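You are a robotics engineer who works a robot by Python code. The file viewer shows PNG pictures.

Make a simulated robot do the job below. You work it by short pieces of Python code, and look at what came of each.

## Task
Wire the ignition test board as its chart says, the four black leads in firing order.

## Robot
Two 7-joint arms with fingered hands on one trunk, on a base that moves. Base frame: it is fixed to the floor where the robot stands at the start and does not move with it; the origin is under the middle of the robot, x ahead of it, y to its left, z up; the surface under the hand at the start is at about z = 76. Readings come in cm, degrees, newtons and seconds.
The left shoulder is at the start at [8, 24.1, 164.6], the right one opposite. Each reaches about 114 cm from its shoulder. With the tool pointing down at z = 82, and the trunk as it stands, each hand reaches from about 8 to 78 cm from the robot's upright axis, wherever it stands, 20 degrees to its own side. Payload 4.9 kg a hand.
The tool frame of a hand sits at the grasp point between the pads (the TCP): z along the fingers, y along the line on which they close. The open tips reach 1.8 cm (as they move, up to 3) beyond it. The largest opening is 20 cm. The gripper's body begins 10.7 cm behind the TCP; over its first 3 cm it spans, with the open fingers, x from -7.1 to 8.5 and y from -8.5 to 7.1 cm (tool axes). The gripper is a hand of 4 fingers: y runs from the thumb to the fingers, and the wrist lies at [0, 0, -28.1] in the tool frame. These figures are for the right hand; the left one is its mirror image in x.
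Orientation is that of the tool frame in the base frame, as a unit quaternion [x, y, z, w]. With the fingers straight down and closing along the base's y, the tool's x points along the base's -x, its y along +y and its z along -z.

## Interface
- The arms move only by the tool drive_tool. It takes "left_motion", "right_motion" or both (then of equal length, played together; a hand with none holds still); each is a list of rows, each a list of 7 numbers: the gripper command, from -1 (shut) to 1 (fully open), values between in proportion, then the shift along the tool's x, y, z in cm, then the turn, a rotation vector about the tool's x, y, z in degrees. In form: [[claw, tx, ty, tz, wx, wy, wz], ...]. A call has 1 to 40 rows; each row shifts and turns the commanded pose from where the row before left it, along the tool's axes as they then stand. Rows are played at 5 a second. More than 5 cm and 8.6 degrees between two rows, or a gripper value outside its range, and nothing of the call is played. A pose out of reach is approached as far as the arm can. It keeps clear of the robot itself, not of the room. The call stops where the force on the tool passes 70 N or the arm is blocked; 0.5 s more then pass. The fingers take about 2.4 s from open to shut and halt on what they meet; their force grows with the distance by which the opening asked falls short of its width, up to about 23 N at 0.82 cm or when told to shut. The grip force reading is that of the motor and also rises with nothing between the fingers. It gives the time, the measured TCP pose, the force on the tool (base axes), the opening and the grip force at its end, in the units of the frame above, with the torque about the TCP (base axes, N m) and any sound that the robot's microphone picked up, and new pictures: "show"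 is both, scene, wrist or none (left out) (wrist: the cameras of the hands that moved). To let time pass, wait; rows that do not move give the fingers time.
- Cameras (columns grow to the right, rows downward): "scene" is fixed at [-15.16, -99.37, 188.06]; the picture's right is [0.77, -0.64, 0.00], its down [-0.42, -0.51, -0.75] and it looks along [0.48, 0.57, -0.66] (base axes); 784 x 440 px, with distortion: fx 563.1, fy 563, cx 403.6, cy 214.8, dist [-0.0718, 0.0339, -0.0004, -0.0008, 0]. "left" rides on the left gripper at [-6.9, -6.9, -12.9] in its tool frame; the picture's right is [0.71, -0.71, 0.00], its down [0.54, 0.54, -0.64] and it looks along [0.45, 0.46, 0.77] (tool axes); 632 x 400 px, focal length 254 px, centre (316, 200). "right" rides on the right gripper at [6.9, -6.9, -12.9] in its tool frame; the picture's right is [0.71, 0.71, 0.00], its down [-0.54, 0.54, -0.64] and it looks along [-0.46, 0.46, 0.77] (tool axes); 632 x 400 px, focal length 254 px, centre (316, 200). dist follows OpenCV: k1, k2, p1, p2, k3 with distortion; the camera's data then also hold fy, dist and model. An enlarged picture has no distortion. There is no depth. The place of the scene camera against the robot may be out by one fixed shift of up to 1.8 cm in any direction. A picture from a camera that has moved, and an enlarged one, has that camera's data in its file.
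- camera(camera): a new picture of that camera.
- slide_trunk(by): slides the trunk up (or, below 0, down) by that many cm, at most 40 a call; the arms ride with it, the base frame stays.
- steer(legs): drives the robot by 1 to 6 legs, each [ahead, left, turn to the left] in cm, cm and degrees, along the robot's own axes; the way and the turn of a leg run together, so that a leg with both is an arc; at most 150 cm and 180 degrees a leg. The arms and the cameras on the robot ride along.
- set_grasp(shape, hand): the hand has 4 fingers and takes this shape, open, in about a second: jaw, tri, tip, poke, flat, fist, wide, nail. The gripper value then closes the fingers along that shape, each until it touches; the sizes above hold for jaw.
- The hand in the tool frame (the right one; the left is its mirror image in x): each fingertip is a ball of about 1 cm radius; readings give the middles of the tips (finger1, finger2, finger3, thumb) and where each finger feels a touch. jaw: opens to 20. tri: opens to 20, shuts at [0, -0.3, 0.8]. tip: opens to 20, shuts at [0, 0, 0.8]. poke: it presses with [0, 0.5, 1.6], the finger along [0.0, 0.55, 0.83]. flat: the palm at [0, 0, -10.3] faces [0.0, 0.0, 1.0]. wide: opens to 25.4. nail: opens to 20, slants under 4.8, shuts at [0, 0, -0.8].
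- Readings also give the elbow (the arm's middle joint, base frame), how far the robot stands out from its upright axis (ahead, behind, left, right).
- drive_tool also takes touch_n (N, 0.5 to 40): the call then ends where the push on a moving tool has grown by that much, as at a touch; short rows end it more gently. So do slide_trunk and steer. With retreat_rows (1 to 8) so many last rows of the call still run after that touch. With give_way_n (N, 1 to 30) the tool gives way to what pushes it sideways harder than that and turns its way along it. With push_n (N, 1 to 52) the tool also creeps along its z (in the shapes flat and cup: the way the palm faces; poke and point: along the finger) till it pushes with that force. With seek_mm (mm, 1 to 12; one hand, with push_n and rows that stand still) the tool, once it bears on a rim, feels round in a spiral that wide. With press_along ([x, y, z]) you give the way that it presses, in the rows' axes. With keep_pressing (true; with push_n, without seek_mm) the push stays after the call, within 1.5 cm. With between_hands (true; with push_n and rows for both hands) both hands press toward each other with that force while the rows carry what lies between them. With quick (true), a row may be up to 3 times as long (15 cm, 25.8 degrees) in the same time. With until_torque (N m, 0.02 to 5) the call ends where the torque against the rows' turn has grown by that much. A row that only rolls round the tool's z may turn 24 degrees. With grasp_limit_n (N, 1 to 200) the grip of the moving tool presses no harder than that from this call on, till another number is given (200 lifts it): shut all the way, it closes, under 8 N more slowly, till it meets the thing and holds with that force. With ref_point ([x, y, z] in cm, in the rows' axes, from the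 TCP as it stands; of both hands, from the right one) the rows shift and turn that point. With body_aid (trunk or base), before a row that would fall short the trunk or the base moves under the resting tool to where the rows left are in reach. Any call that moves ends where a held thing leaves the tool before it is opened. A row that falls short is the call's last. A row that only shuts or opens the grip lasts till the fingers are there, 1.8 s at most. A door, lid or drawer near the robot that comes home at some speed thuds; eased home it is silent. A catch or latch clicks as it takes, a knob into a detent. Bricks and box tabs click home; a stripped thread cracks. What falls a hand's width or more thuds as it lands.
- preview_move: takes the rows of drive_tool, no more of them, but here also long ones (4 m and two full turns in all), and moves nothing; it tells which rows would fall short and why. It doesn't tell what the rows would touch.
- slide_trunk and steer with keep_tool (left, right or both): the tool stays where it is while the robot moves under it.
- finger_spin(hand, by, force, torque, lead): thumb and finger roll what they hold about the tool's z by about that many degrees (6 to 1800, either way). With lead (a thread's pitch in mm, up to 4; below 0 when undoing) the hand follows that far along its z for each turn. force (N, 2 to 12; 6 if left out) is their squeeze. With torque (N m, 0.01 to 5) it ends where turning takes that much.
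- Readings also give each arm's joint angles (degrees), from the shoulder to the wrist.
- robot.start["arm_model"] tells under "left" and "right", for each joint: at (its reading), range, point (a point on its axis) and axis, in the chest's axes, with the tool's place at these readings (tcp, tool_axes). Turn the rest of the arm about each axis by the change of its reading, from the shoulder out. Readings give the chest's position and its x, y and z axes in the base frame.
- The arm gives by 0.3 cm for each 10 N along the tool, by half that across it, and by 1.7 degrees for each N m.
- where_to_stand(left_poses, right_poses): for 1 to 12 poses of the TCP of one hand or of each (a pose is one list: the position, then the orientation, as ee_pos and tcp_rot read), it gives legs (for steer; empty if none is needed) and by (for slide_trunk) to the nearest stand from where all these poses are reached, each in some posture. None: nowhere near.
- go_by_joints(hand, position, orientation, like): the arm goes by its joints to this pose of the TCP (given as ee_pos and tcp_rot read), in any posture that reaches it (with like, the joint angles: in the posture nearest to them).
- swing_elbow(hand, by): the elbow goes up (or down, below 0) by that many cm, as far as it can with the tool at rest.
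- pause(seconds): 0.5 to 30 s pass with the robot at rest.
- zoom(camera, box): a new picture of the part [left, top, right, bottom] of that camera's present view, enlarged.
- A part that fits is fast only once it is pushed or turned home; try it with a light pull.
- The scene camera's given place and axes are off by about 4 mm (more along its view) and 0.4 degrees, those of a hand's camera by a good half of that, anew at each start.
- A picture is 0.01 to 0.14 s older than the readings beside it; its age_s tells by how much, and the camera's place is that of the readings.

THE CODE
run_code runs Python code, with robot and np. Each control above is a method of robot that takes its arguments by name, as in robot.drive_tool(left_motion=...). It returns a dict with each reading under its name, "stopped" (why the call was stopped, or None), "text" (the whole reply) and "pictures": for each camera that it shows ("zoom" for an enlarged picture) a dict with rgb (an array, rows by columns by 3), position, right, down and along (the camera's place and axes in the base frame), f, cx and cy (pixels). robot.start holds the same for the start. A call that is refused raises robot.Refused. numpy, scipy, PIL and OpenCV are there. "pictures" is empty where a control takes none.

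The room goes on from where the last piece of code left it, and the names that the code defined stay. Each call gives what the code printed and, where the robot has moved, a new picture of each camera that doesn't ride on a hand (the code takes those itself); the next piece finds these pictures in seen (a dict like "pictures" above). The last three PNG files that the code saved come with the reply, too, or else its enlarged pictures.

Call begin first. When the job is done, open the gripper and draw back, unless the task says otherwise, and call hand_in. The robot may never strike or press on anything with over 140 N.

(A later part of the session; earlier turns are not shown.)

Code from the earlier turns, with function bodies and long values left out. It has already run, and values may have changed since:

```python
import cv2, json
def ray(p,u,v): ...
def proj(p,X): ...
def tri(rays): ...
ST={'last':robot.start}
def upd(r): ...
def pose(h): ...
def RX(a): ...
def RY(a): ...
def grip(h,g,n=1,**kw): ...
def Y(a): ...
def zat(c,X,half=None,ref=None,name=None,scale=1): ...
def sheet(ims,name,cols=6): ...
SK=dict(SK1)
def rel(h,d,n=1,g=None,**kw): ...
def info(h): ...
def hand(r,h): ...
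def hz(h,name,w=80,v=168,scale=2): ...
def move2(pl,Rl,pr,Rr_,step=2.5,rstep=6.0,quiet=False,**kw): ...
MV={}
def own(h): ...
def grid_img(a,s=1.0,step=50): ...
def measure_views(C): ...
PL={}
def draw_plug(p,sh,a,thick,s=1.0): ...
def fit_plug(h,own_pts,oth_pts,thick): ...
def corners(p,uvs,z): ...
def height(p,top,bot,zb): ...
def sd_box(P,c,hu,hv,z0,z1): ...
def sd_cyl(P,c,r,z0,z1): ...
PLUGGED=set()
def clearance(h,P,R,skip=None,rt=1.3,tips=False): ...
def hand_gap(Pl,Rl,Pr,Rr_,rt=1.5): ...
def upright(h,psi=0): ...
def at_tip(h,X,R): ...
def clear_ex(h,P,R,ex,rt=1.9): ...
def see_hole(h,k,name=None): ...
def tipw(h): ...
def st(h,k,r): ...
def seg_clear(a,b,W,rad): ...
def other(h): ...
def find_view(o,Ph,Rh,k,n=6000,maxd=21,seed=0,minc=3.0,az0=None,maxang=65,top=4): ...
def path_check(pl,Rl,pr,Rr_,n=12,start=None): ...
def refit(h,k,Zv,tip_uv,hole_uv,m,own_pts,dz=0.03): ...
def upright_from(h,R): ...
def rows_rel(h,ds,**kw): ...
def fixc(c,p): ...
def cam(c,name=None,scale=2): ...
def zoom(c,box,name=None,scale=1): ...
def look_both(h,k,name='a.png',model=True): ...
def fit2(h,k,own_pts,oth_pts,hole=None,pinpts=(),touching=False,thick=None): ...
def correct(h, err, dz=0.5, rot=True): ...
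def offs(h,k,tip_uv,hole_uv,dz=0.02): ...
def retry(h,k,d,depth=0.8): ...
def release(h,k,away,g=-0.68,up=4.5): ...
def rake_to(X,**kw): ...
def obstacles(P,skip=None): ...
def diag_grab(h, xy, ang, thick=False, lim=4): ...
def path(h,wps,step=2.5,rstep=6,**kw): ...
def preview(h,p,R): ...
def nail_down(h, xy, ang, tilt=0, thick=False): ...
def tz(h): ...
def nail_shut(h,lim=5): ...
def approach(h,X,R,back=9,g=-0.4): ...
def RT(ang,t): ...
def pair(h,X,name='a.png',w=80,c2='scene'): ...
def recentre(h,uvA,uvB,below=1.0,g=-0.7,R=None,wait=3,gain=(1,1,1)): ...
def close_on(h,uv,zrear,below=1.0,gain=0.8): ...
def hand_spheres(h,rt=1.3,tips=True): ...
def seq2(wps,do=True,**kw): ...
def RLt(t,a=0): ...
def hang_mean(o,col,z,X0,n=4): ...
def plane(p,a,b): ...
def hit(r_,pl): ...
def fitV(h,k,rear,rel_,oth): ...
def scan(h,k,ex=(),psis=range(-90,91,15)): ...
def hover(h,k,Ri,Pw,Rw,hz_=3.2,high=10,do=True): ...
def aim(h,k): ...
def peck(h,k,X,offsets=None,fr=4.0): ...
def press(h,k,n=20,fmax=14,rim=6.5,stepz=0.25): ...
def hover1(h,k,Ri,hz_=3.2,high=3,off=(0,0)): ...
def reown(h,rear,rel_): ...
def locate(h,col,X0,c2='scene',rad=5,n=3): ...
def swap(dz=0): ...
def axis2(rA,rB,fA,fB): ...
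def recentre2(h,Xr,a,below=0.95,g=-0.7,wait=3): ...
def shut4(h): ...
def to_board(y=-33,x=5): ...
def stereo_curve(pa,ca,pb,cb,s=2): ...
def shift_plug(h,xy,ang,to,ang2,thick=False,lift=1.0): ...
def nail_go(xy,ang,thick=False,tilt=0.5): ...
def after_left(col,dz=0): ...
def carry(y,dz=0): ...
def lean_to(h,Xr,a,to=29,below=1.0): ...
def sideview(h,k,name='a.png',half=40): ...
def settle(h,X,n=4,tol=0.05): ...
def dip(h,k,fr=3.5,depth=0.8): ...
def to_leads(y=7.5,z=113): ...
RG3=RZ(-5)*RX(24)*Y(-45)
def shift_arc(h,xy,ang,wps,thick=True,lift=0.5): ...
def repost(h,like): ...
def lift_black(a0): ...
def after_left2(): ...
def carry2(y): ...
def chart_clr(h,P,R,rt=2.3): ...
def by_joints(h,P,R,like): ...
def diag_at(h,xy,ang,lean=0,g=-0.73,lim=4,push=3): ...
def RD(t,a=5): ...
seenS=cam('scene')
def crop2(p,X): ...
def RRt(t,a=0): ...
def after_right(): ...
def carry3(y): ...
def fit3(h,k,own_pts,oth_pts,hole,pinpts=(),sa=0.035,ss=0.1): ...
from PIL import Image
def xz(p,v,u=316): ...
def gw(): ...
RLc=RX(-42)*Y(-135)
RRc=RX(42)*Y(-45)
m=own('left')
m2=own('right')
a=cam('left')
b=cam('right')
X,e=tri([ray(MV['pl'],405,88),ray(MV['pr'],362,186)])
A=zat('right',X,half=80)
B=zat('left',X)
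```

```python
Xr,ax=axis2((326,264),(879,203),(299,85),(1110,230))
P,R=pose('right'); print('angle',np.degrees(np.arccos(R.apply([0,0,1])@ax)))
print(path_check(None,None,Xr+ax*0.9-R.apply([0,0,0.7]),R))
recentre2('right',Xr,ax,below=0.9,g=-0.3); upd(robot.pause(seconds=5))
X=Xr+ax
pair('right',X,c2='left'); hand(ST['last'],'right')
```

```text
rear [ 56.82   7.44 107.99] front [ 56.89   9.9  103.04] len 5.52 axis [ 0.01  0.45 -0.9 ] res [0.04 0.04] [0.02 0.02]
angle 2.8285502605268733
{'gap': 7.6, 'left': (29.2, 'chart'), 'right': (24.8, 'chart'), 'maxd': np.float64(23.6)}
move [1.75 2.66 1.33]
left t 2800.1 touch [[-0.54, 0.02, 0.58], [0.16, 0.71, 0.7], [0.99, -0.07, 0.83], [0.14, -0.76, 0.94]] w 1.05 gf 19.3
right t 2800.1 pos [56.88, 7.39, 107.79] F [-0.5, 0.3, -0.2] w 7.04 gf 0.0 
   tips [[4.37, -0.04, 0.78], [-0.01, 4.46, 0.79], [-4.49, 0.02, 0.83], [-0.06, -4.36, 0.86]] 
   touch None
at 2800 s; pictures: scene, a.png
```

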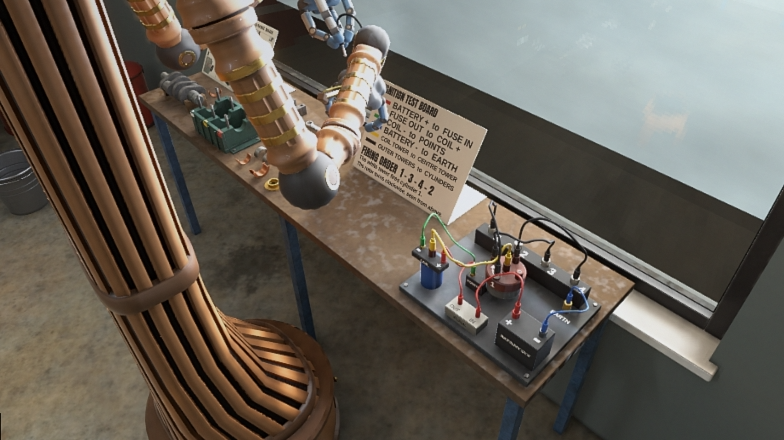

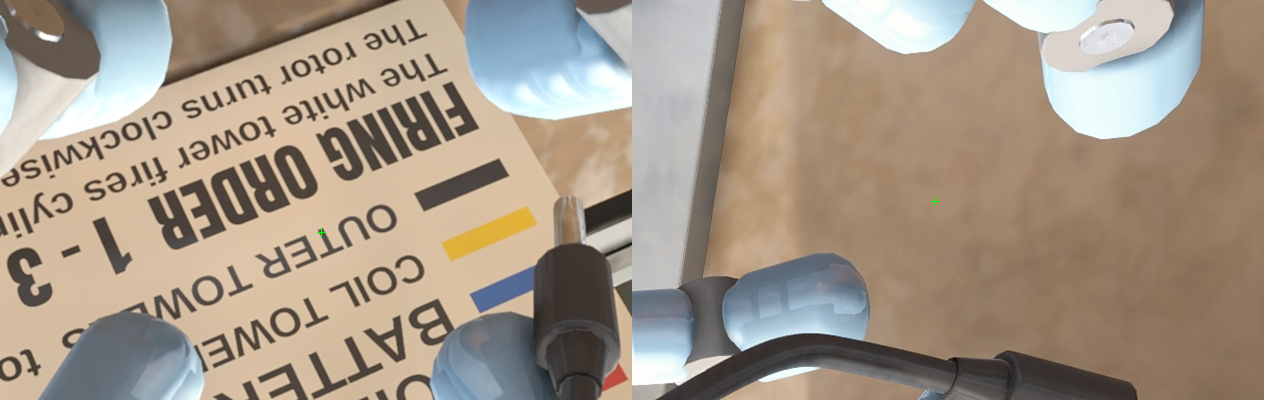

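```python
r=path('right',[([56,0,106],RRt(34)),([57,-6,105],RRt(40))],step=1.0,rstep=3)
upd(robot.pause(seconds=12)); info('right'); tz('left')
MV['pl']=cam('left'); MV['pr']=cam('right')
z=zat('scene',[58,6,115],half=90,ref=seenS)
sheet([grid_img(MV['pl']['rgb']),grid_img(MV['pr']['rgb'])],'a.png',2); Image.fromarray(z['rgb']).save('b.png')
```

```text
right [56.77, -5.59, 105.07] [93.1, 28.6, -109.7, 103.5, 64.9, -78.9, -27.5] elbow [16.52, -36.32, 128.38]
left t 2816.2 touch [[-0.61, 0.05, 0.57], [0.14, 0.71, 0.7], [1.04, 0.09, 0.77], [0.18, -0.77, 0.89]] w 1.05 gf 20.2
at 2816 s; pictures: scene, a.png, b.png
```

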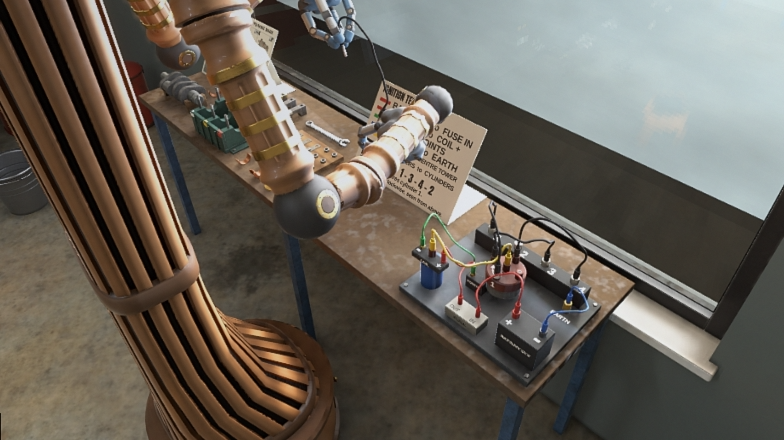

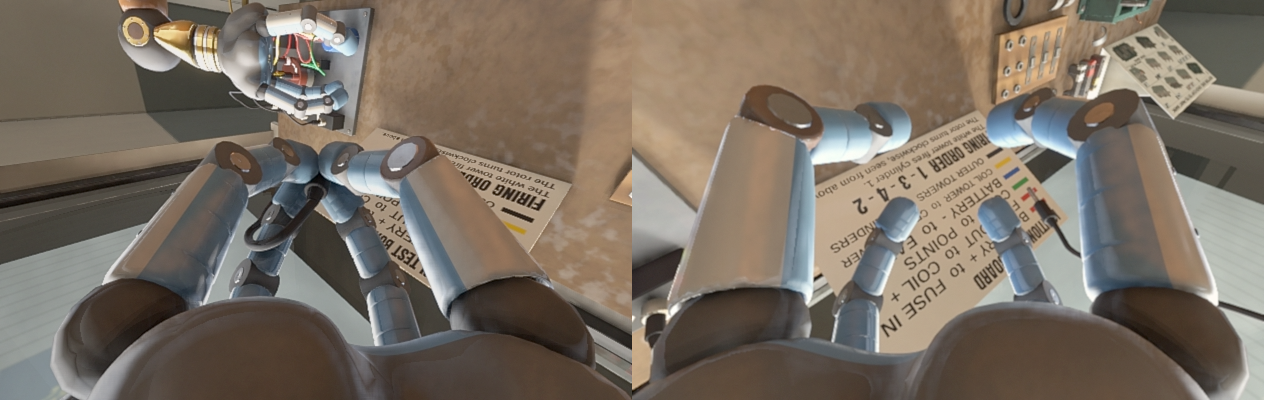

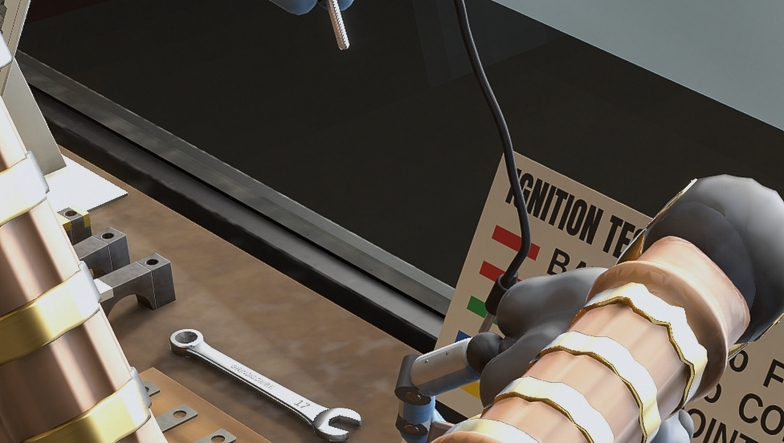

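```python
X,e=tri([ray(MV['pr'],413,212),ray(z,499,298)]); print(X,e)
A=zat('right',X); B=crop2(zat('scene',X,ref=seenS),X); MV['pair']=(A,B)
sheet([grid_img(A['rgb']),grid_img(B['rgb'])],'a.png',2)
```

```text
[ 66.58   7.42 105.98] [0.07022818706343541, 0.07022818706344397]
at 2818 s; pictures: a.png
```

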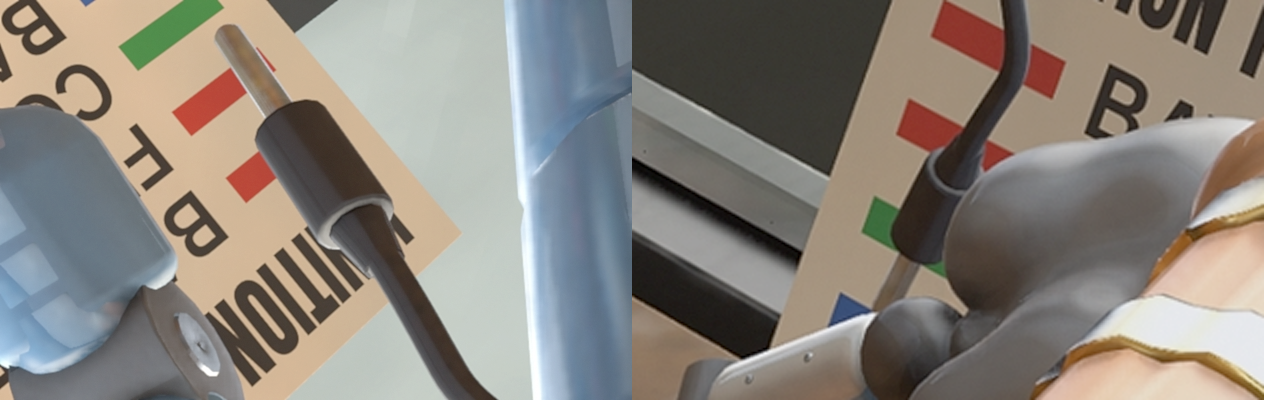

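```python
Xr,ax=axis2((356,222),(951,171),(287,125),(915,243))
ca=[(422,230),(432,245),(446,258),(590,303),(610,311),(630,318)]
cb=[(505,280),(520,257),(524,235),(520,195),(510,150),(497,112),(478,68),(465,30),(458,0)]
C=np.array(stereo_curve(MV['pr'],ca,z,cb,s=1))
def cable_clr(R,C,g=2.8):
    P=Xr+ax*0.9-R.apply([0,0,0.7]); S=hand_spheres('right',g,True); W=P+R.apply(S[:,:3])
    t=np.linspace(0,len(C)-1,60); CC=np.c_[[np.interp(t,range(len(C)),C[:,i]) for i in range(3)]].T
    d=np.linalg.norm(W[:,None]-CC[None],axis=2)-S[:,3:4]-0.35
    return round(d.min(),1), round(np.degrees(np.arccos(R.apply([0,0,1])@ax)),1)
for yaw in (-30,-15,0,15,30):
    print(yaw,[(t,cable_clr(RRt(t,yaw),C)) for t in (25,30,35,40,45,50)])
```

```text
rear [ 66.65   7.45 106.77] front [ 66.27   8.41 104.57] len 2.43 axis [-0.16  0.39 -0.91] res [0.05 0.05] [0.04 0.04]
[ 69.19   8.56 107.23] 0.0
[ 66.84   5.22 109.78] 0.07
[ 64.11   2.1  111.9 ] 0.0
[ 67.38   9.95 121.29] 0.0
[ 66.95   9.78 122.31] 0.01
[ 66.89  10.18 123.39] 0.0
-30 [(25, (np.float64(-0.9), np.float64(21.3))), (30, (np.float64(-1.0), np.float64(23.7))), (35, (np.float64(-1.0), np.float64(26.8))), (40, (np.float64(-1.1), np.float64(30.4))), (45, (np.float64(-1.1), np.float64(34.3))), (50, (np.float64(-1.1), np.float64(38.4)))]
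-15 [(25, (np.float64(-0.9), np.float64(15.3))), (30, (np.float64(-0.8), np.float64(17.4))), (35, (np.float64(-0.9), np.float64(20.5))), (40, (np.float64(-1.0), np.float64(24.2))), (45, (np.float64(-1.0), np.float64(28.3))), (50, (np.float64(-1.0), np.float64(32.6)))]
0 [(25, (np.float64(-0.3), np.float64(9.1))), (30, (np.float64(-0.3), np.float64(11.1))), (35, (np.float64(-0.4), np.float64(14.6))), (40, (np.float64(-0.4), np.float64(18.8))), (45, (np.float64(-0.5), np.float64(23.3))), (50, (np.float64(-0.5), np.float64(27.9)))]
15 [(25, (np.float64(-0.1), np.float64(2.8))), (30, (np.float64(0.3), np.float64(5.9))), (35, (np.float64(0.2), np.float64(10.5))), (40, (np.float64(0.1), np.float64(15.4))), (45, (np.float64(0.1), np.float64(20.3))), (50, (np.float64(-0.1), np.float64(25.3)))]
30 [(25, (np.float64(-0.1), np.float64(3.5))), (30, (np.float64(0.4), np.float64(6.3))), (35, (np.float64(0.2), np.float64(10.8))), (40, (np.float64(-0.2), np.float64(15.6))), (45, (np.float64(-0.4), np.float64(20.5))), (50, (np.float64(-0.5), np.float64(25.4)))]
at 2818 s; pictures: none, as the robot has not moved
```

```python
Rq=RRt(35,15); X=Xr+ax*0.9; Bb=B
print(path_check(None,None,X-Rq.apply([0,0,0.7]),Rq))
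approach('right',X,Rq,g=-0.3); grip('right',-0.3,5); info('right')
A=hz('right',None,w=80); MV['pair']=(A,Bb)
Pp,Rp=pose('right'); a_=A['rgb'].copy(); cv2.drawMarker(a_,tuple(int(v) for v in proj(A,Pp+Rp.apply([0,0,0.7]))),(0,255,0),cv2.MARKER_CROSS,8,1)
cv2.drawMarker(a_,tuple(int(v) for v in proj(A,Xr)),(255,0,0),cv2.MARKER_CROSS,8,1)
sheet([grid_img(a_),grid_img(Bb['rgb']),cam('left')['rgb'],cam('right')['rgb']],'a.png',2); print(Pp)
```

```text
{'gap': 11.7, 'left': (29.5, 'chart'), 'right': (13.3, 'chart'), 'maxd': np.float64(30.1)}
right [66.84, 6.8, 106.5] [43.7, 34.6, -80.4, 85.8, 67.0, -79.7, -26.7] elbow [35.66, -31.26, 131.87]
[ 66.84   6.8  106.5 ]
at 2826 s; pictures: scene, a.png
```

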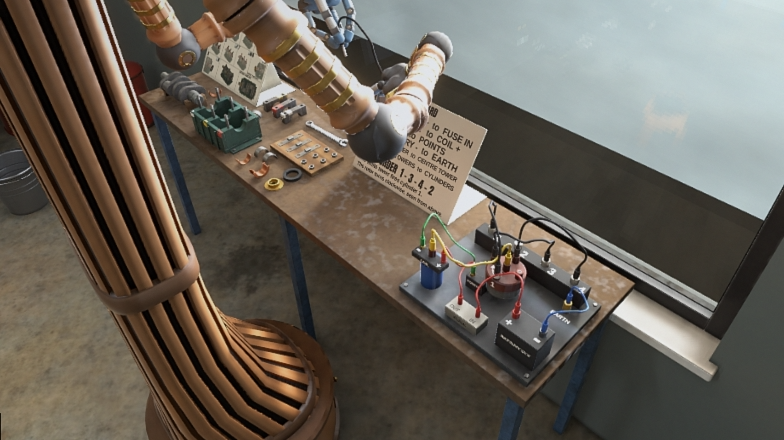

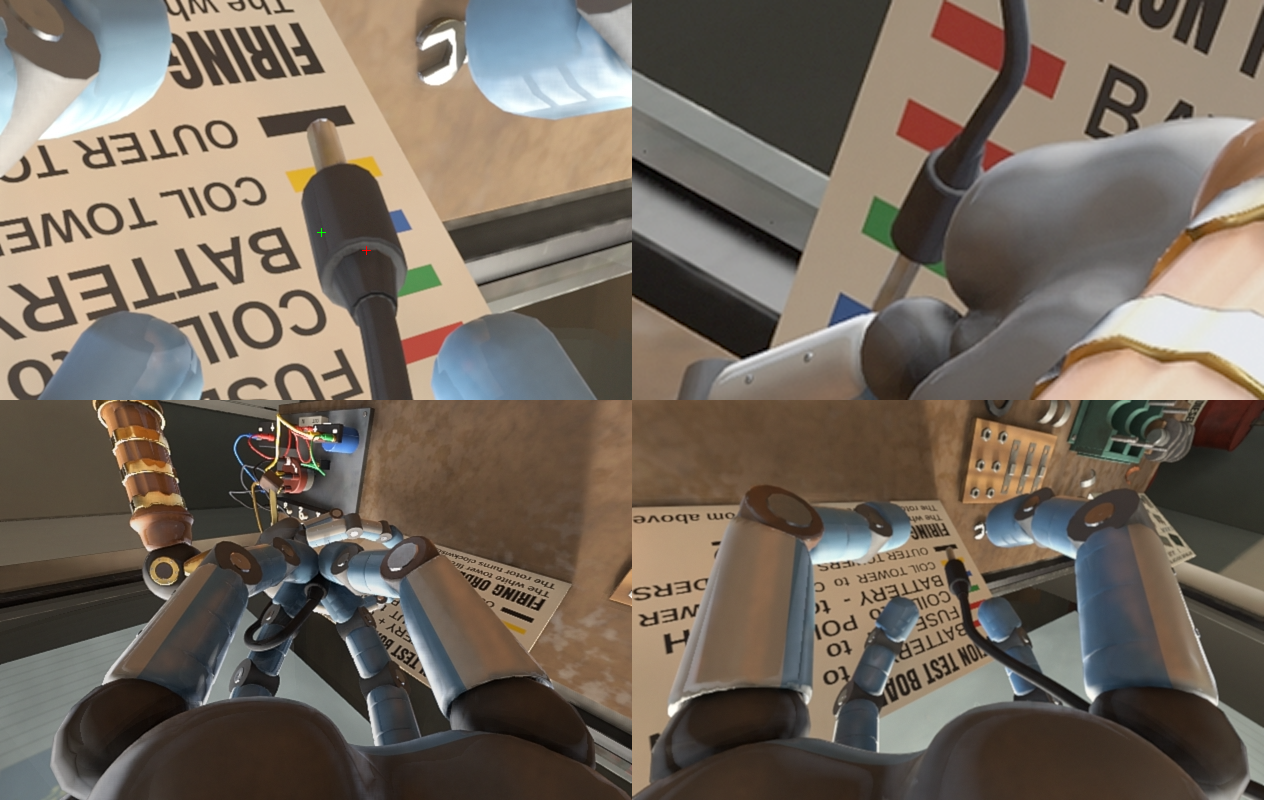

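```python
Xs,axs=axis2((363,275),(951,171),(336,192),(915,243))
# same camera, earlier far view
X2,e2=tri([ray(A,363,275),ray(MV['pr'],418.5,215.5)]); print('far view check',X2,e2)
recentre2('right',Xs,ax,below=0.85,g=-0.62); grip('right',-0.62,3)
A2=hz('right',None,w=80)
Pp,Rp=pose('right'); a_=A2['rgb'].copy(); cv2.drawMarker(a_,tuple(int(v) for v in proj(A2,Pp+Rp.apply([0,0,0.7]))),(0,255,0),cv2.MARKER_CROSS,8,1)
cv2.drawMarker(a_,tuple(int(v) for v in proj(A2,Xs)),(255,0,0),cv2.MARKER_CROSS,8,1)
sheet([grid_img(a_),grid_img(zat('left',Xs)['rgb'])],'a.png',2); hand(ST['last'],'right')
```

```text
rear [ 67.79   8.68 105.73] front [ 67.29   9.54 103.59] len 2.36 axis [-0.21  0.36 -0.91] res [0.12 0.12] [0.11 0.11]
far view check [ 67.3    8.05 106.4 ] [0.16255531663015063, 0.16255531663015058]
move [ 0.93  1.82 -0.96]
right t 2829.6 pos [67.8, 8.7, 105.45] F [0.4, 0.1, 0.0] w 3.82 gf 0.1 
   tips [[2.79, -0.04, 0.86], [-0.01, 2.93, 0.75], [-2.73, -0.08, 0.75], [0.04, -2.92, 0.87]] 
   touch None
at 2830 s; pictures: scene, a.png
```

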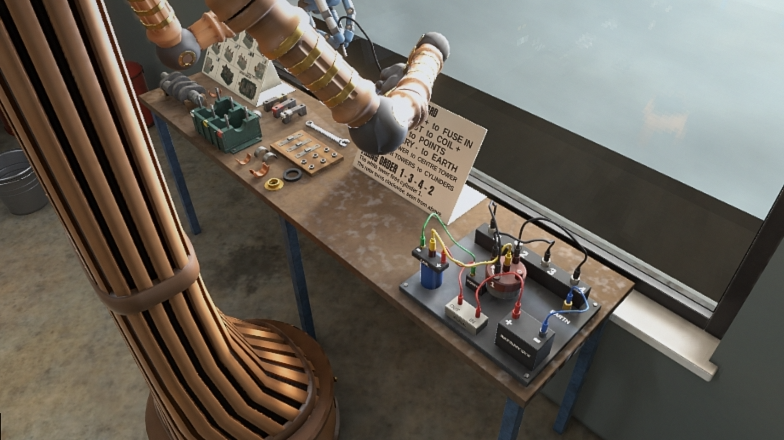

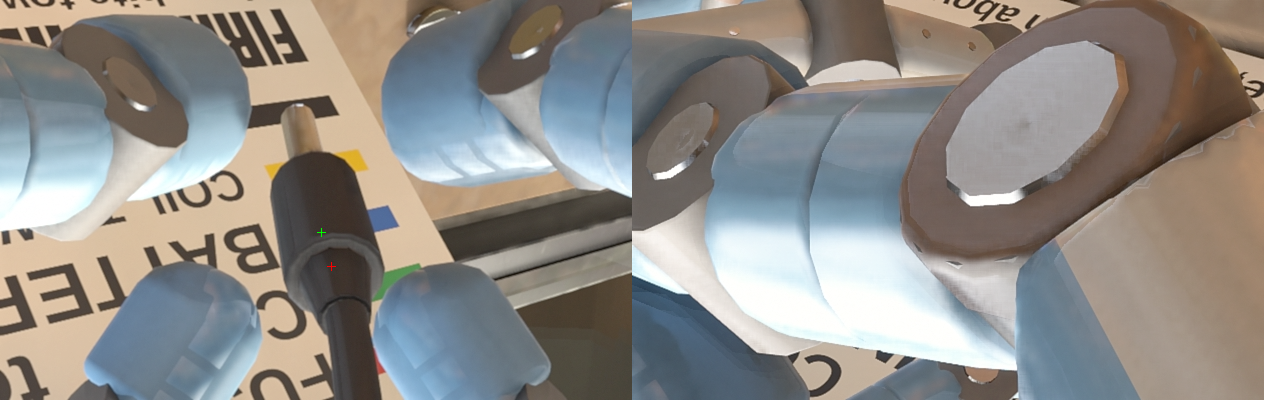

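```python
m=own('right'); P,R=pose('right')
b=draw_plug(m['p'],P+R.apply([0,0,0.7])+ax*(2.75-0.85),-ax,True)
Image.fromarray(grid_img(cv2.resize(m['p']['rgb'],None,fx=2,fy=2,interpolation=cv2.INTER_CUBIC))).save('a.png')
Image.fromarray(cv2.resize(b,None,fx=2,fy=2,interpolation=cv2.INTER_CUBIC)).save('b.png'); print(m['p']['f'])
```

```text
1514.6114755039152
at 2830 s; pictures: a.png, b.png
```

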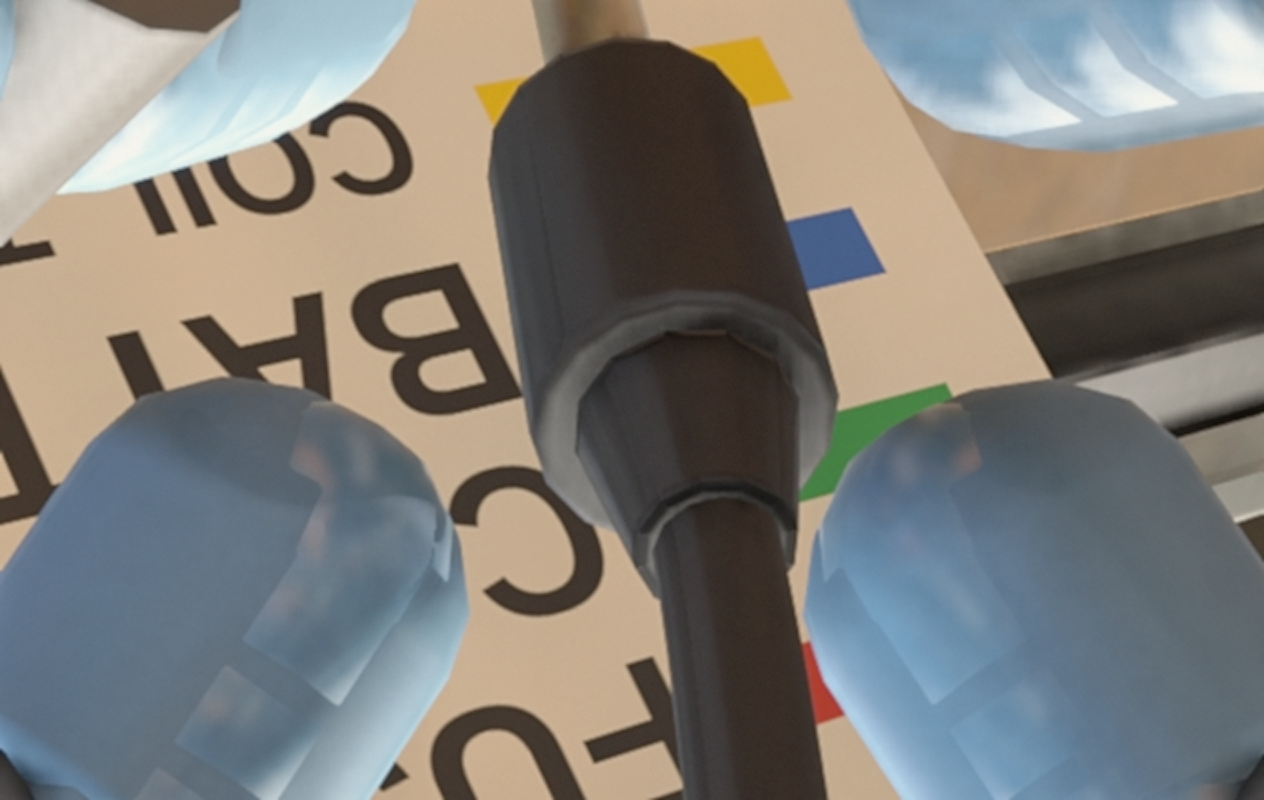

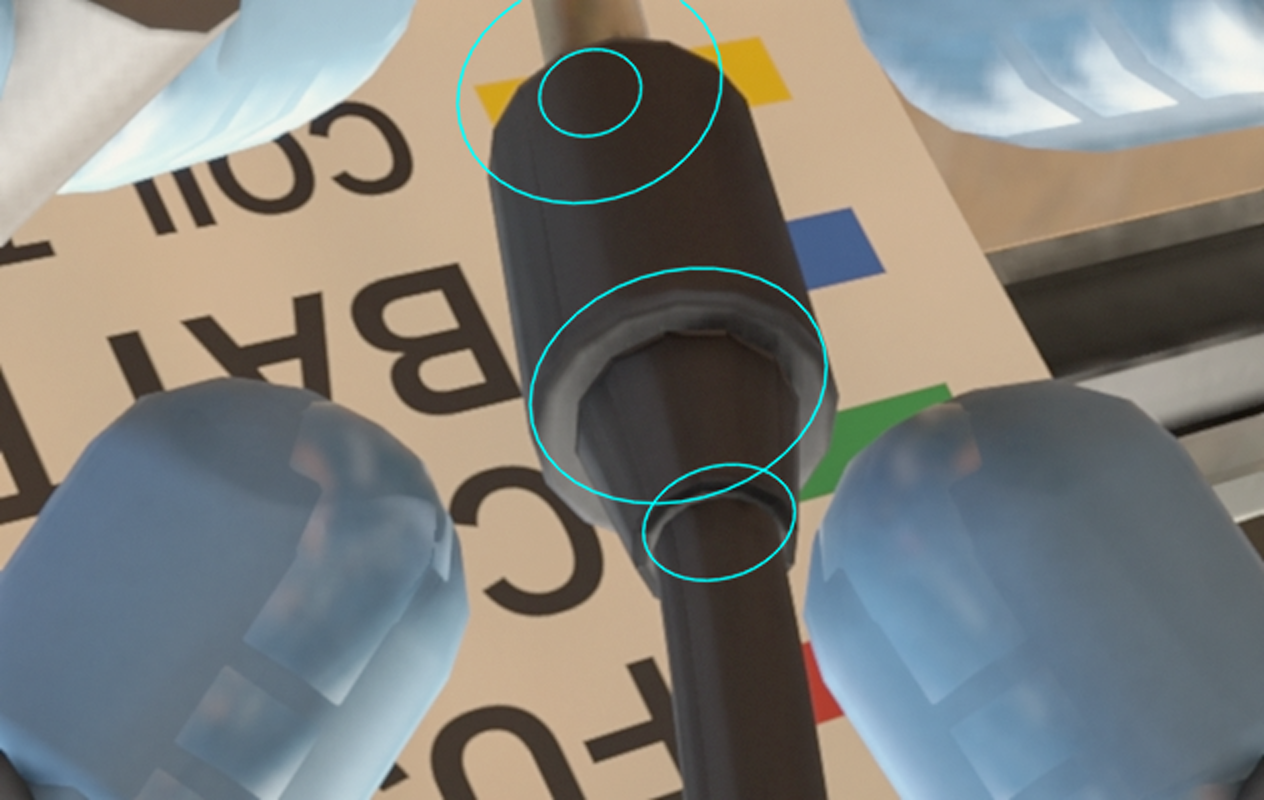

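```python
P,R=pose('right'); rel('right',R.apply([0.07,-0.05,-0.38]),1); grip('right',-0.62,3)
ok=shut4('right'); print(ok); grip('right',-1,4); hand(ST['last'],'right')
m=own('left'); m2=own('right')
sheet([grid_img(m['p']['rgb']),grid_img(m2['p']['rgb'])],'a.png',2); tz('left')
```

```text
right t 2833.1 pos [67.78, 8.66, 105.77] F [-0.1, 0.2, 0.2] w 0.93 gf 8.2 
   tips [[1.36, -0.03, 0.84], [-0.01, 1.42, 0.89], [-1.42, -0.02, 0.78], [0.07, -1.41, 0.85]] 
   touch [[0.73, -0.02, 0.72], [-0.03, 0.72, 0.78], [-0.82, 0.04, 0.87], [-0.03, -0.76, 0.95]]  
right t 2834.0 pos [67.78, 8.66, 105.76] F [-0.4, -0.3, 0.2] w 0.93 gf 14.1 
   tips [[1.36, -0.03, 0.84], [0.0, 1.42, 0.77], [-1.42, -0.02, 0.78], [0.07, -1.41, 0.85]] 
   touch [[0.78, 0.04, 0.69], [-0.09, 0.7, 0.78], [-0.8, 0.0, 0.88], [-0.03, -0.74, 0.75]]  
True
right t 2834.9 pos [67.78, 8.66, 105.77] F [0.9, 0.0, 0.0] w 0.93 gf 13.8 
   tips [[1.36, -0.03, 0.84], [0.0, 1.42, 0.77], [-1.42, -0.02, 0.78], [0.07, -1.41, 0.85]] 
   touch [[0.72, 0.02, 0.72], [0.01, 0.77, 0.78], [-0.74, -0.08, 0.94], [-0.02, -0.71, 0.87]]  
left t 2834.9 touch [[-0.51, 0.0, 0.56], [0.08, 0.65, 0.7], [1.08, -0.01, 0.81], [0.14, -0.81, 0.93]] w 1.05 gf 19.8
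at 2835 s; pictures: scene, a.png
```

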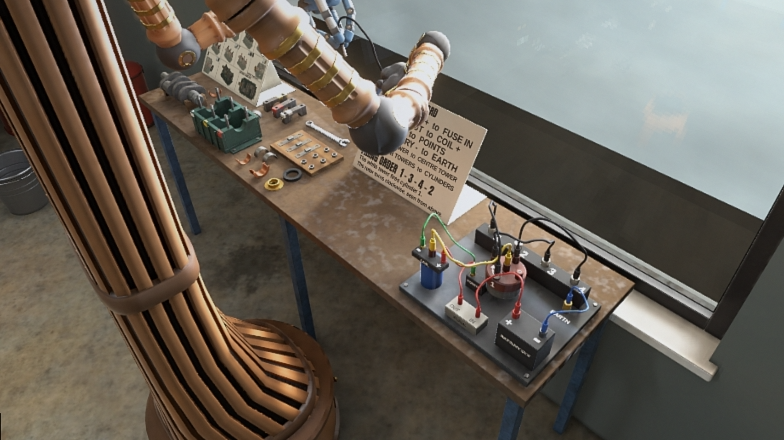

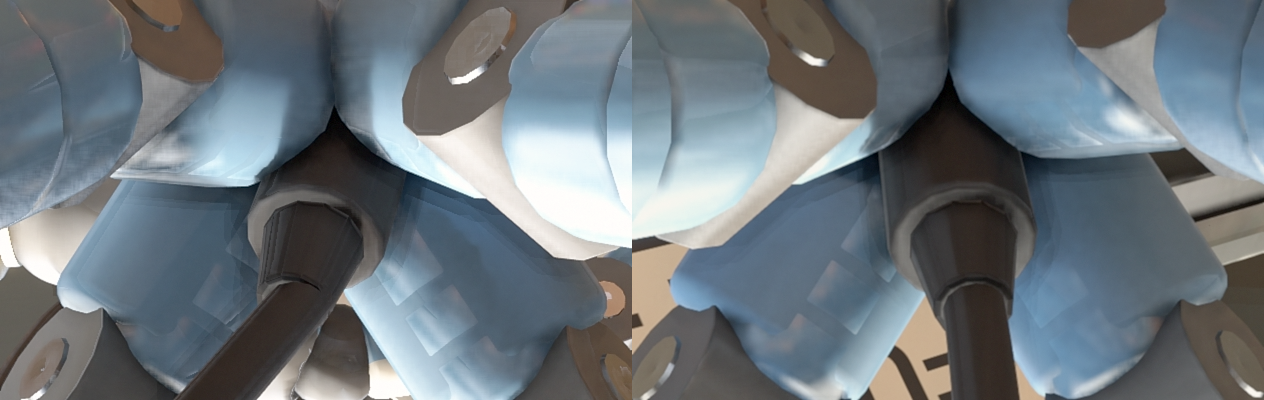

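```python
seq2([([56,17,122],RLt(48),[60,2,109],RRt(38,8)),([51,16,115],RLc,[51,-2,115],RRc)])
info('left'); info('right')
r=to_board(-45,x=6); by=r['robot x, y, heading'][1]
measure_views([47,by,117]); info('left'); info('right'); tz('left'); tz('right')
```

```text
{'gap': 11.7, 'left': (29.3, 'chart'), 'right': (13.0, 'chart'), 'maxd': np.float64(22.9)}
{'gap': 12.6, 'left': (29.7, 'chart'), 'right': (22.5, 'chart'), 'maxd': np.float64(19.4)}
left [50.92, 16.0, 114.75] [28.7, -9.9, -21.3, 122.3, 42.0, -112.6, -35.3] elbow [11.66, 28.83, 123.36]
right [50.76, -1.92, 114.84] [97.5, 35.0, -117.1, 122.1, 66.6, -79.3, -12.8] elbow [14.45, -40.48, 130.27]
[6.69, -44.08, 0.3] None [6.91, -44.4, 168.14]
left t 2843.3 touch [[-0.63, 0.01, 0.64], [0.16, 0.68, 0.69], [0.86, -0.03, 0.81], [0.1, -0.86, 0.93]] w 1.05 gf 20.3
right t 2843.3 touch [[0.71, 0.05, 0.67], [0.0, 0.64, 0.81], [-0.71, 0.0, 0.96], [-0.09, -0.79, 0.74]] w 0.92 gf 13.7
left [47.16, -38.8, 115.72] [30.9, -16.7, -18.8, 122.1, 52.6, -111.2, -39.6] elbow [7.44, -25.79, 124.34]
right [50.39, -49.81, 119.76] [89.3, 48.0, -120.0, 123.4, 84.1, -57.1, -13.1] elbow [18.93, -99.94, 136.9]
left t 2848.3 touch [[-0.61, -0.01, 0.64], [0.09, 0.71, 0.62], [1.04, 0.02, 0.83], [0.09, -0.79, 0.88]] w 1.05 gf 19.8
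right t 2848.3 touch [[0.72, -0.05, 0.76], [0.05, 0.7, 0.8], [-0.82, -0.01, 0.81], [0.03, -0.86, 0.94]] w 0.86 gf 14.4
at 2848 s; pictures: scene, a.png
```

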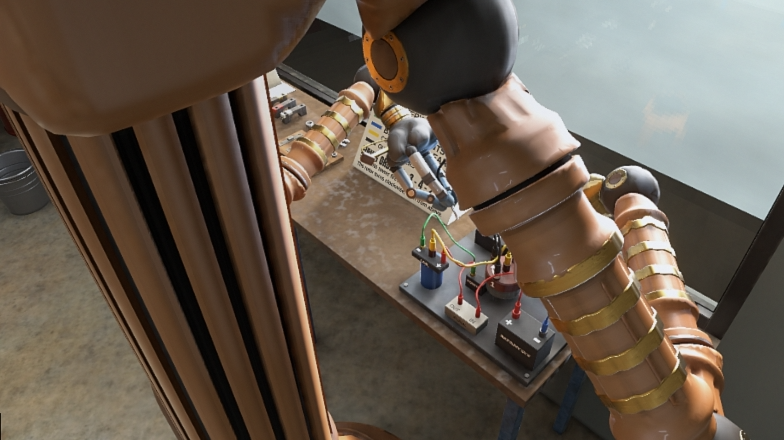

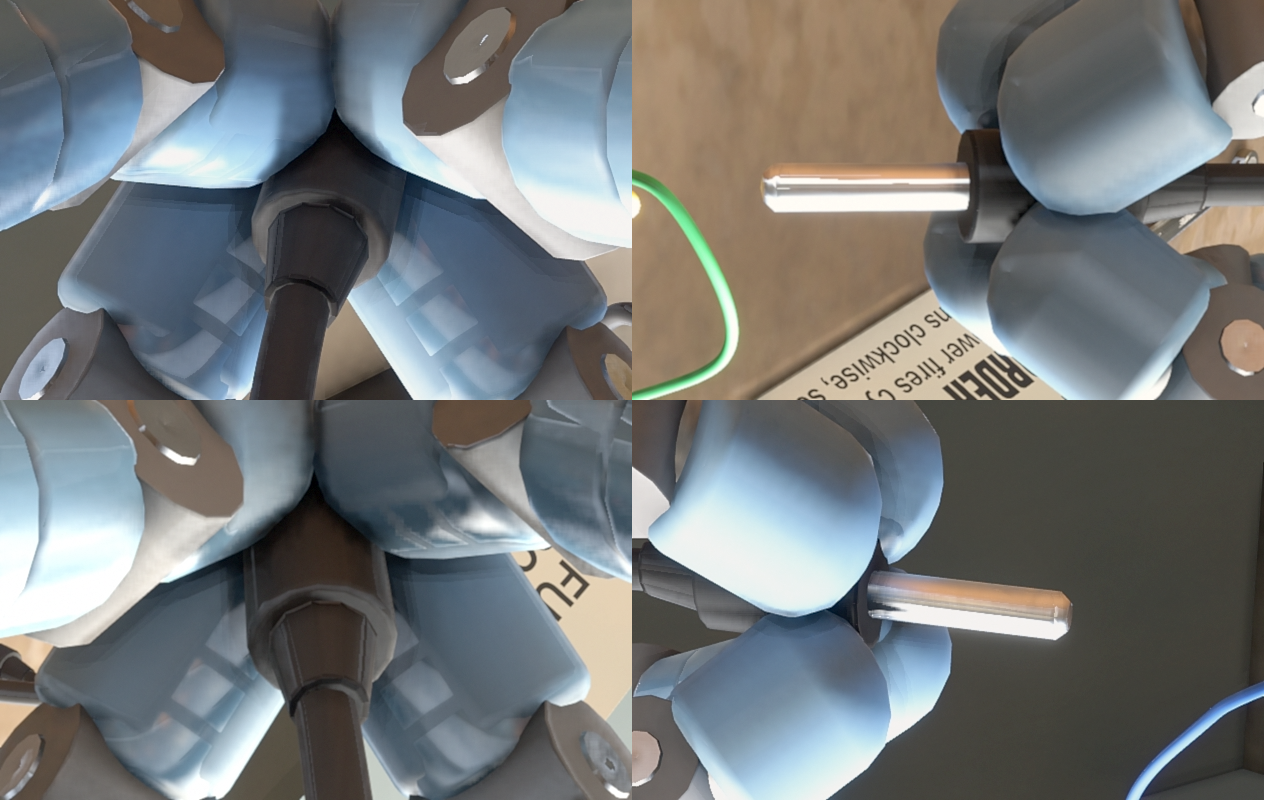

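```python
fitV('left','d2',(320,238),(300,302),dict(tip=(762,187),sh=(966,186),rel=(1205,184)))
fitV('right','c2',(322,645),(329,705),dict(tip=(1070,616),sh=(872,596),rel=(641,567)))
print('left d2'); scan('left','d2',psis=range(-90,91,15))
print('right c2'); scan('right','c2',psis=range(-90,91,15))
r=upd(robot.swing_elbow(hand='right',by=-15)); info('right')
for psi in (-45,-30,-15,0,15,30): print(psi,upright('left',psi).apply([0,0,1]))
```

```text
left sh [ 0.21 -0.21  2.14] tilt in hand 8.6 world axis [0.04 0.73 0.69] tip-hole [-17.54   5.01  23.57] dq [-0.07 -0.07 -0.07] dh [-0.03 -0.03 -0.03] maxres 2.6 finger clr [ 0.44  0.34  0.14 -0.02]
right sh [-0.07 -0.06  1.71] tilt in hand 2.2 world axis [-0.02 -0.8   0.6 ] tip-hole [-28.26  -6.9   28.07] dq [-0.02  0.02  0.19] dh [-0.01  0.01  0.09] maxres 2.4 finger clr [-0.08 -0.2  -0.28 -0.29]
left d2
-90 plug_d4 -1.1 plug_d1 -0.4 | -75 plug_d4 -0.8 plug_d1 -0.7 | -60 plug_dC -0.7 plug_d1 0.2 | -45 plug_dC -1.3 plug_d3 -0.4 | -30 plug_dC -1.2 plug_d3 -0.2 | -15 plug_dC -0.3 plug_d4 -0.3 | 0 plug_d4 -1.1 plug_d1 -1.0 | 15 plug_d1 -0.8 plug_d4 -0.2 | 30 plug_dC -0.8 plug_d1 0.5 | 45 plug_dC -1.6 plug_d3 -0.1 | 60 plug_dC -0.9 plug_d3 0.8 | 75 plug_d1 -0.3 plug_dC -0.1 | 90 plug_d1 -1.1 plug_d4 -0.4 | 
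right c2
-90 plug_d4 0.4 d4 1.5 | -75 plug_d4 1.9 d4 2.4 | -60 plug_c3 1.7 plug_c1 2.1 | -45 plug_c3 0.7 plug_c1 1.3 | -30 plug_c3 1.0 plug_d4 1.2 | -15 plug_d4 0.2 d4 1.5 | 0 plug_d4 0.7 d4 1.7 | 15 plug_d4 2.1 bar 2.5 | 30 plug_c3 1.8 plug_c1 2.1 | 45 plug_c3 0.9 plug_c1 1.0 | 60 plug_c1 1.2 plug_c3 1.3 | 75 plug_d4 0.4 d4 1.7 | 90 plug_d4 0.7 d4 1.9 | 
right [50.41, -49.78, 119.75] [105.9, 29.7, -119.8, 123.4, 75.4, -79.2, -17.3] elbow [12.64, -88.87, 128.0]
-45 [-0.07 -0.13 -0.99]
-30 [-0.03 -0.15 -0.99]
-15 [ 0.01 -0.15 -0.99]
0 [ 0.04 -0.14 -0.99]
15 [ 0.08 -0.13 -0.99]
30 [ 0.11 -0.1  -0.99]
at 2850 s; pictures: scene
```

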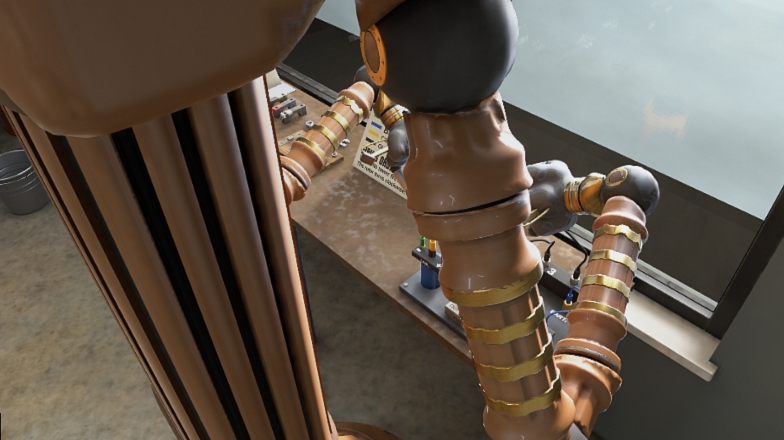

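```python
def rigid_clr(h,k,R,rt):
    P=SK[k]-R.apply(PL[h]['sh']); S=hand_spheres(h,rt,False); W=P+R.apply(S[:,:3]); out=[]
    for n in PLUGGED:
        if n==k or np.linalg.norm(SK[n]-SK[k])>12: continue
        def cyl(z0,z1,r):
            dr=np.linalg.norm(W[:,:2]-SK[n][:2],axis=1)-r; dz=np.maximum(SK[n][2]+z0-W[:,2],W[:,2]-SK[n][2]-z1)
            return np.hypot(np.maximum(dr,0),np.maximum(dz,0))+np.minimum(np.maximum(dr,dz),0)
        d=np.minimum(np.minimum(cyl(0,2.75,0.78),cyl(2.75,3.8,0.5)),cyl(-2,0,1.1))-S[:,3]; out.append((round(d.min(),2),n))
    return sorted(out)[:3]
for h in ('left','right'):
    for psi in (-105,-90,-75,-30,-20,-15,-10,-5,0,5,10,15,20,30,70,80,90,100):
        R=upright(h,psi); print(h,psi,' '.join('%s %.1f'%(n,d) for d,n in rigid_clr(h,'d2',R,1.45)),'| open',' '.join('%s %.1f'%(n,d) for d,n in rigid_clr(h,'d2',R,2.2)))
```

```text
left -105 dC -0.3 d4 0.3 d1 1.1 | open dC -0.3 d4 0.1 d1 0.7
left -90 d4 -0.6 dC 0.4 d1 0.5 | open d4 -0.8 d1 -0.0 dC 0.4
left -75 d4 -0.4 dC 0.2 d1 0.4 | open d4 -0.7 d1 -0.1 dC 0.2
left -30 dC -1.1 d3 0.9 d4 1.0 | open dC -1.2 d3 0.5 d4 0.9
left -20 dC -0.5 d4 0.3 d1 0.7 | open dC -0.6 d4 0.2 d1 0.5
left -15 dC -0.2 d4 0.1 d1 0.3 | open dC -0.3 d4 -0.1 d1 0.1
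left -10 d4 -0.1 d1 -0.1 dC 0.0 | open d4 -0.4 d1 -0.2 dC -0.0
left -5 d1 -0.3 d4 -0.2 dC 0.3 | open d1 -0.6 d4 -0.5 dC 0.3
left 0 d1 -0.6 d4 -0.3 dC 0.5 | open d1 -0.8 d4 -0.5 dC 0.6
left 5 d1 -0.6 d4 -0.2 dC 0.5 | open d1 -0.8 d4 -0.5 dC 0.6
left 10 d1 -0.6 d4 -0.0 dC 0.3 | open d1 -0.8 d4 -0.3 dC 0.3
left 15 d1 -0.4 dC 0.1 d4 0.2 | open d1 -0.7 d4 -0.1 dC 0.0
left 20 dC -0.2 d1 -0.2 d4 0.5 | open d1 -0.3 dC -0.3 d4 0.3
left 30 dC -0.7 d1 0.5 d4 1.2 | open dC -0.8 d1 0.5 d4 0.9
left 70 dC -0.2 d1 0.4 d4 1.2 | open dC -0.4 d1 0.2 d4 0.8
left 80 d1 -0.1 dC 0.2 d4 0.9 | open d1 -0.4 dC 0.1 d4 0.4
left 90 d1 -0.3 dC 0.7 d4 0.8 | open d1 -0.5 d4 0.2 dC 0.6
left 100 d1 -0.0 dC 0.6 d4 0.8 | open d1 -0.3 d4 0.2 dC 0.6
right -105 dC -0.1 d1 0.3 d4 0.5 | open dC -0.3 d1 0.1 d4 0.3
right -90 d1 -0.2 d4 -0.1 dC 0.5 | open d1 -0.6 d4 -0.4 dC 0.6
right -75 d1 -0.0 d4 0.1 dC 0.3 | open d1 -0.3 d4 -0.2 dC 0.2
right -30 dC -0.9 d4 1.4 d1 1.5 | open dC -1.2 d4 1.2 d1 1.3
right -20 dC -0.4 d4 0.8 d1 0.8 | open dC -0.7 d4 0.6 d1 0.7
right -15 dC -0.2 d4 0.5 d1 0.5 | open dC -0.4 d4 0.3 d1 0.3
right -10 dC 0.0 d4 0.2 d1 0.3 | open dC -0.1 d4 -0.1 d1 0.0
right -5 d4 -0.1 d1 0.1 dC 0.2 | open d4 -0.3 d1 -0.2 dC 0.2
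right 0 d4 -0.2 d1 -0.1 dC 0.5 | open d4 -0.5 d1 -0.3 dC 0.5
right 5 d4 -0.3 d1 -0.1 dC 0.7 | open d4 -0.6 d1 -0.4 dC 0.8
right 10 d4 -0.3 d1 -0.1 dC 0.5 | open d4 -0.6 d1 -0.3 dC 0.5
right 15 d4 -0.1 d1 0.1 dC 0.3 | open d4 -0.4 d1 -0.2 dC 0.2
right 20 dC 0.0 d4 0.1 d1 0.3 | open d4 -0.1 dC -0.1 d1 0.0
right 30 dC -0.4 d4 0.7 d1 0.8 | open dC -0.7 d4 0.5 d1 0.7
right 70 dC -0.5 d4 0.6 d1 0.8 | open dC -0.7 d4 0.4 d1 0.6
right 80 d4 -0.0 dC 0.0 d1 0.2 | open d4 -0.3 dC -0.1 d1 -0.1
right 90 d4 -0.4 d1 -0.2 dC 0.5 | open d4 -0.8 d1 -0.5 dC 0.5
right 100 d4 -0.4 d1 -0.3 dC 0.4 | open d4 -0.7 d1 -0.5 dC 0.5
at 2850 s; pictures: none, as the robot has not moved
```

```python
b=ST['last']['robot x, y, heading']
r=upd(robot.steer(legs=[[6-b[0],-52-b[1],-b[2]]])); print(r['robot x, y, heading'],r['stopped'])
Ri=upright('left',-12); Rv=RX(40)*Y(-45)
P0=at_tip('left',SK['d2']+[-1,-11.5,2.8],Ri); print(P0)
seq2([([55,-50,114],RX(-30)*Y(-140),[58,-67,114],RX(46)*Y(-45)),(P0+[-1,0,12],Ri,[67,-76,109],Rv)],step=2)
info('left'); info('right'); tz('left'); tz('right')
a=cam('left'); b=cam('right')
sheet([a['rgb'],b['rgb']],'a.png',2)
```

```text
[5.74, -52.18, 0.2] None
[ 63.46 -58.97  96.5 ]
{'gap': 7.9, 'left': (19.1, 'plug_d1'), 'right': (19.5, 'plug_bat-'), 'maxd': np.float64(17.3)}
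{'gap': 9.8, 'left': (14.9, 'plug_bat-'), 'right': (19.2, 'plug_bat-'), 'maxd': np.float64(17.6)}
left [62.91, -58.96, 108.68] [4.0, 17.5, -41.2, 97.0, 18.2, -103.4, -15.1] elbow [30.48, -29.36, 126.81]
right [66.98, -76.01, 108.79] [73.8, 44.5, -94.5, 89.8, 82.9, -74.6, -31.9] elbow [26.49, -104.74, 136.0]
left t 2856.6 touch [[-0.54, -0.03, 0.69], [0.12, 0.72, 0.69], [1.1, 0.04, 0.79], [0.17, -0.78, 0.9]] w 1.05 gf 20.0
right t 2856.6 touch [[0.76, -0.08, 0.7], [-0.03, 0.6, 0.78], [-0.82, -0.05, 0.75], [-0.02, -0.72, 0.87]] w 0.94 gf 13.6
at 2857 s; pictures: scene, a.png
```

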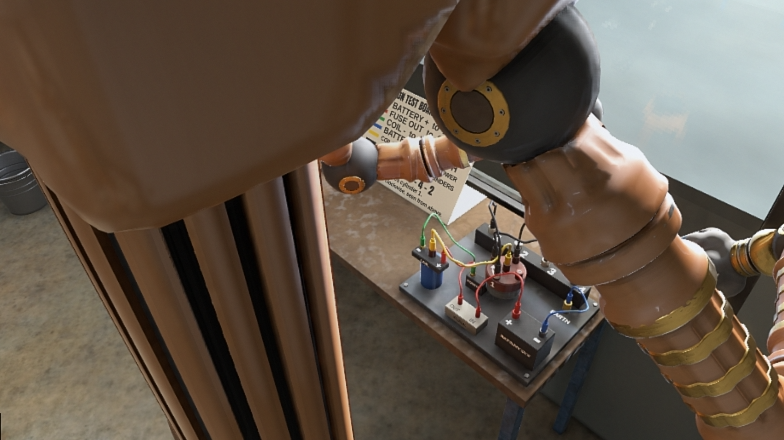

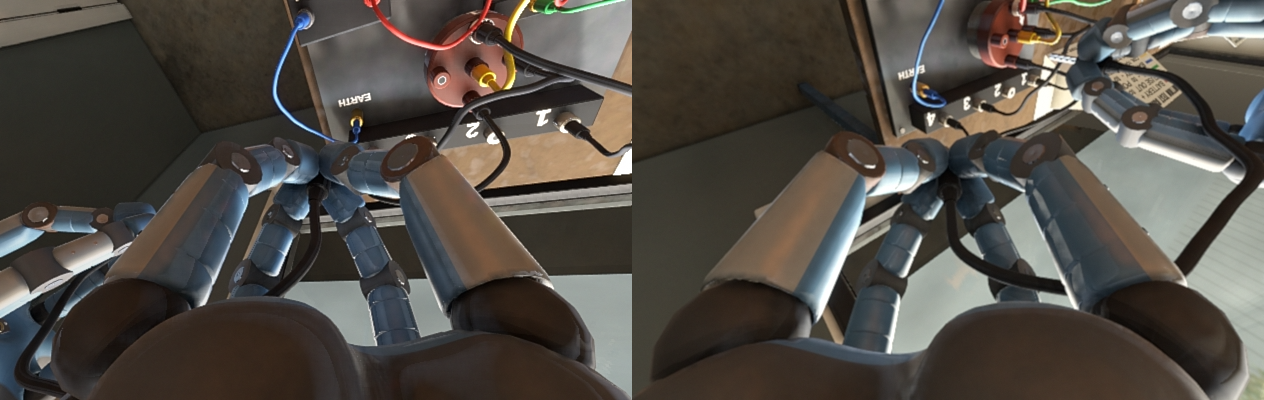

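```python
Pr=np.array([69.5,-75,102.])
print(path_check(P0,Ri,Pr,Rv))
r=move2(P0,Ri,Pr,Rv,step=1.0,touch_n=5); info('left'); info('right')
X,s,a_=see_hole('left','d2'); X2,s2,b_=see_hole('right','d2')
a=cam('left'); b=cam('right')
sheet([a['rgb'],b['rgb'],a_,b_],'a.png',2)
```

```text
{'gap': 8.2, 'left': (5.9, 'plug_bat-'), 'right': (18.1, 'plug_bat-'), 'maxd': np.float64(18.0)}
t 2863.0 L [63.41, -58.97, 96.21] R [69.59, -75.19, 102.2] err 0.29 0.29 cm 0.4 0.2 deg 
left [63.41, -58.97, 96.21] [2.9, 15.9, -41.3, 81.4, 16.3, -87.4, -19.2] elbow [29.03, -30.03, 126.23]
right [69.59, -75.19, 102.2] [65.8, 42.3, -92.0, 76.7, 83.7, -70.8, -39.4] elbow [29.89, -102.0, 135.1]
hole d2 [ 64.7  -47.57  88.68] off [ 0.14 -0.07  0.  ] score 70 tip [ 63.52 -58.97  91.2 ]
hole d2 [ 64.76 -48.14  88.68] off [ 0.2  -0.65  0.  ] score 38 tip [ 69.65 -72.42  98.58]
at 2863 s; pictures: scene, a.png
```

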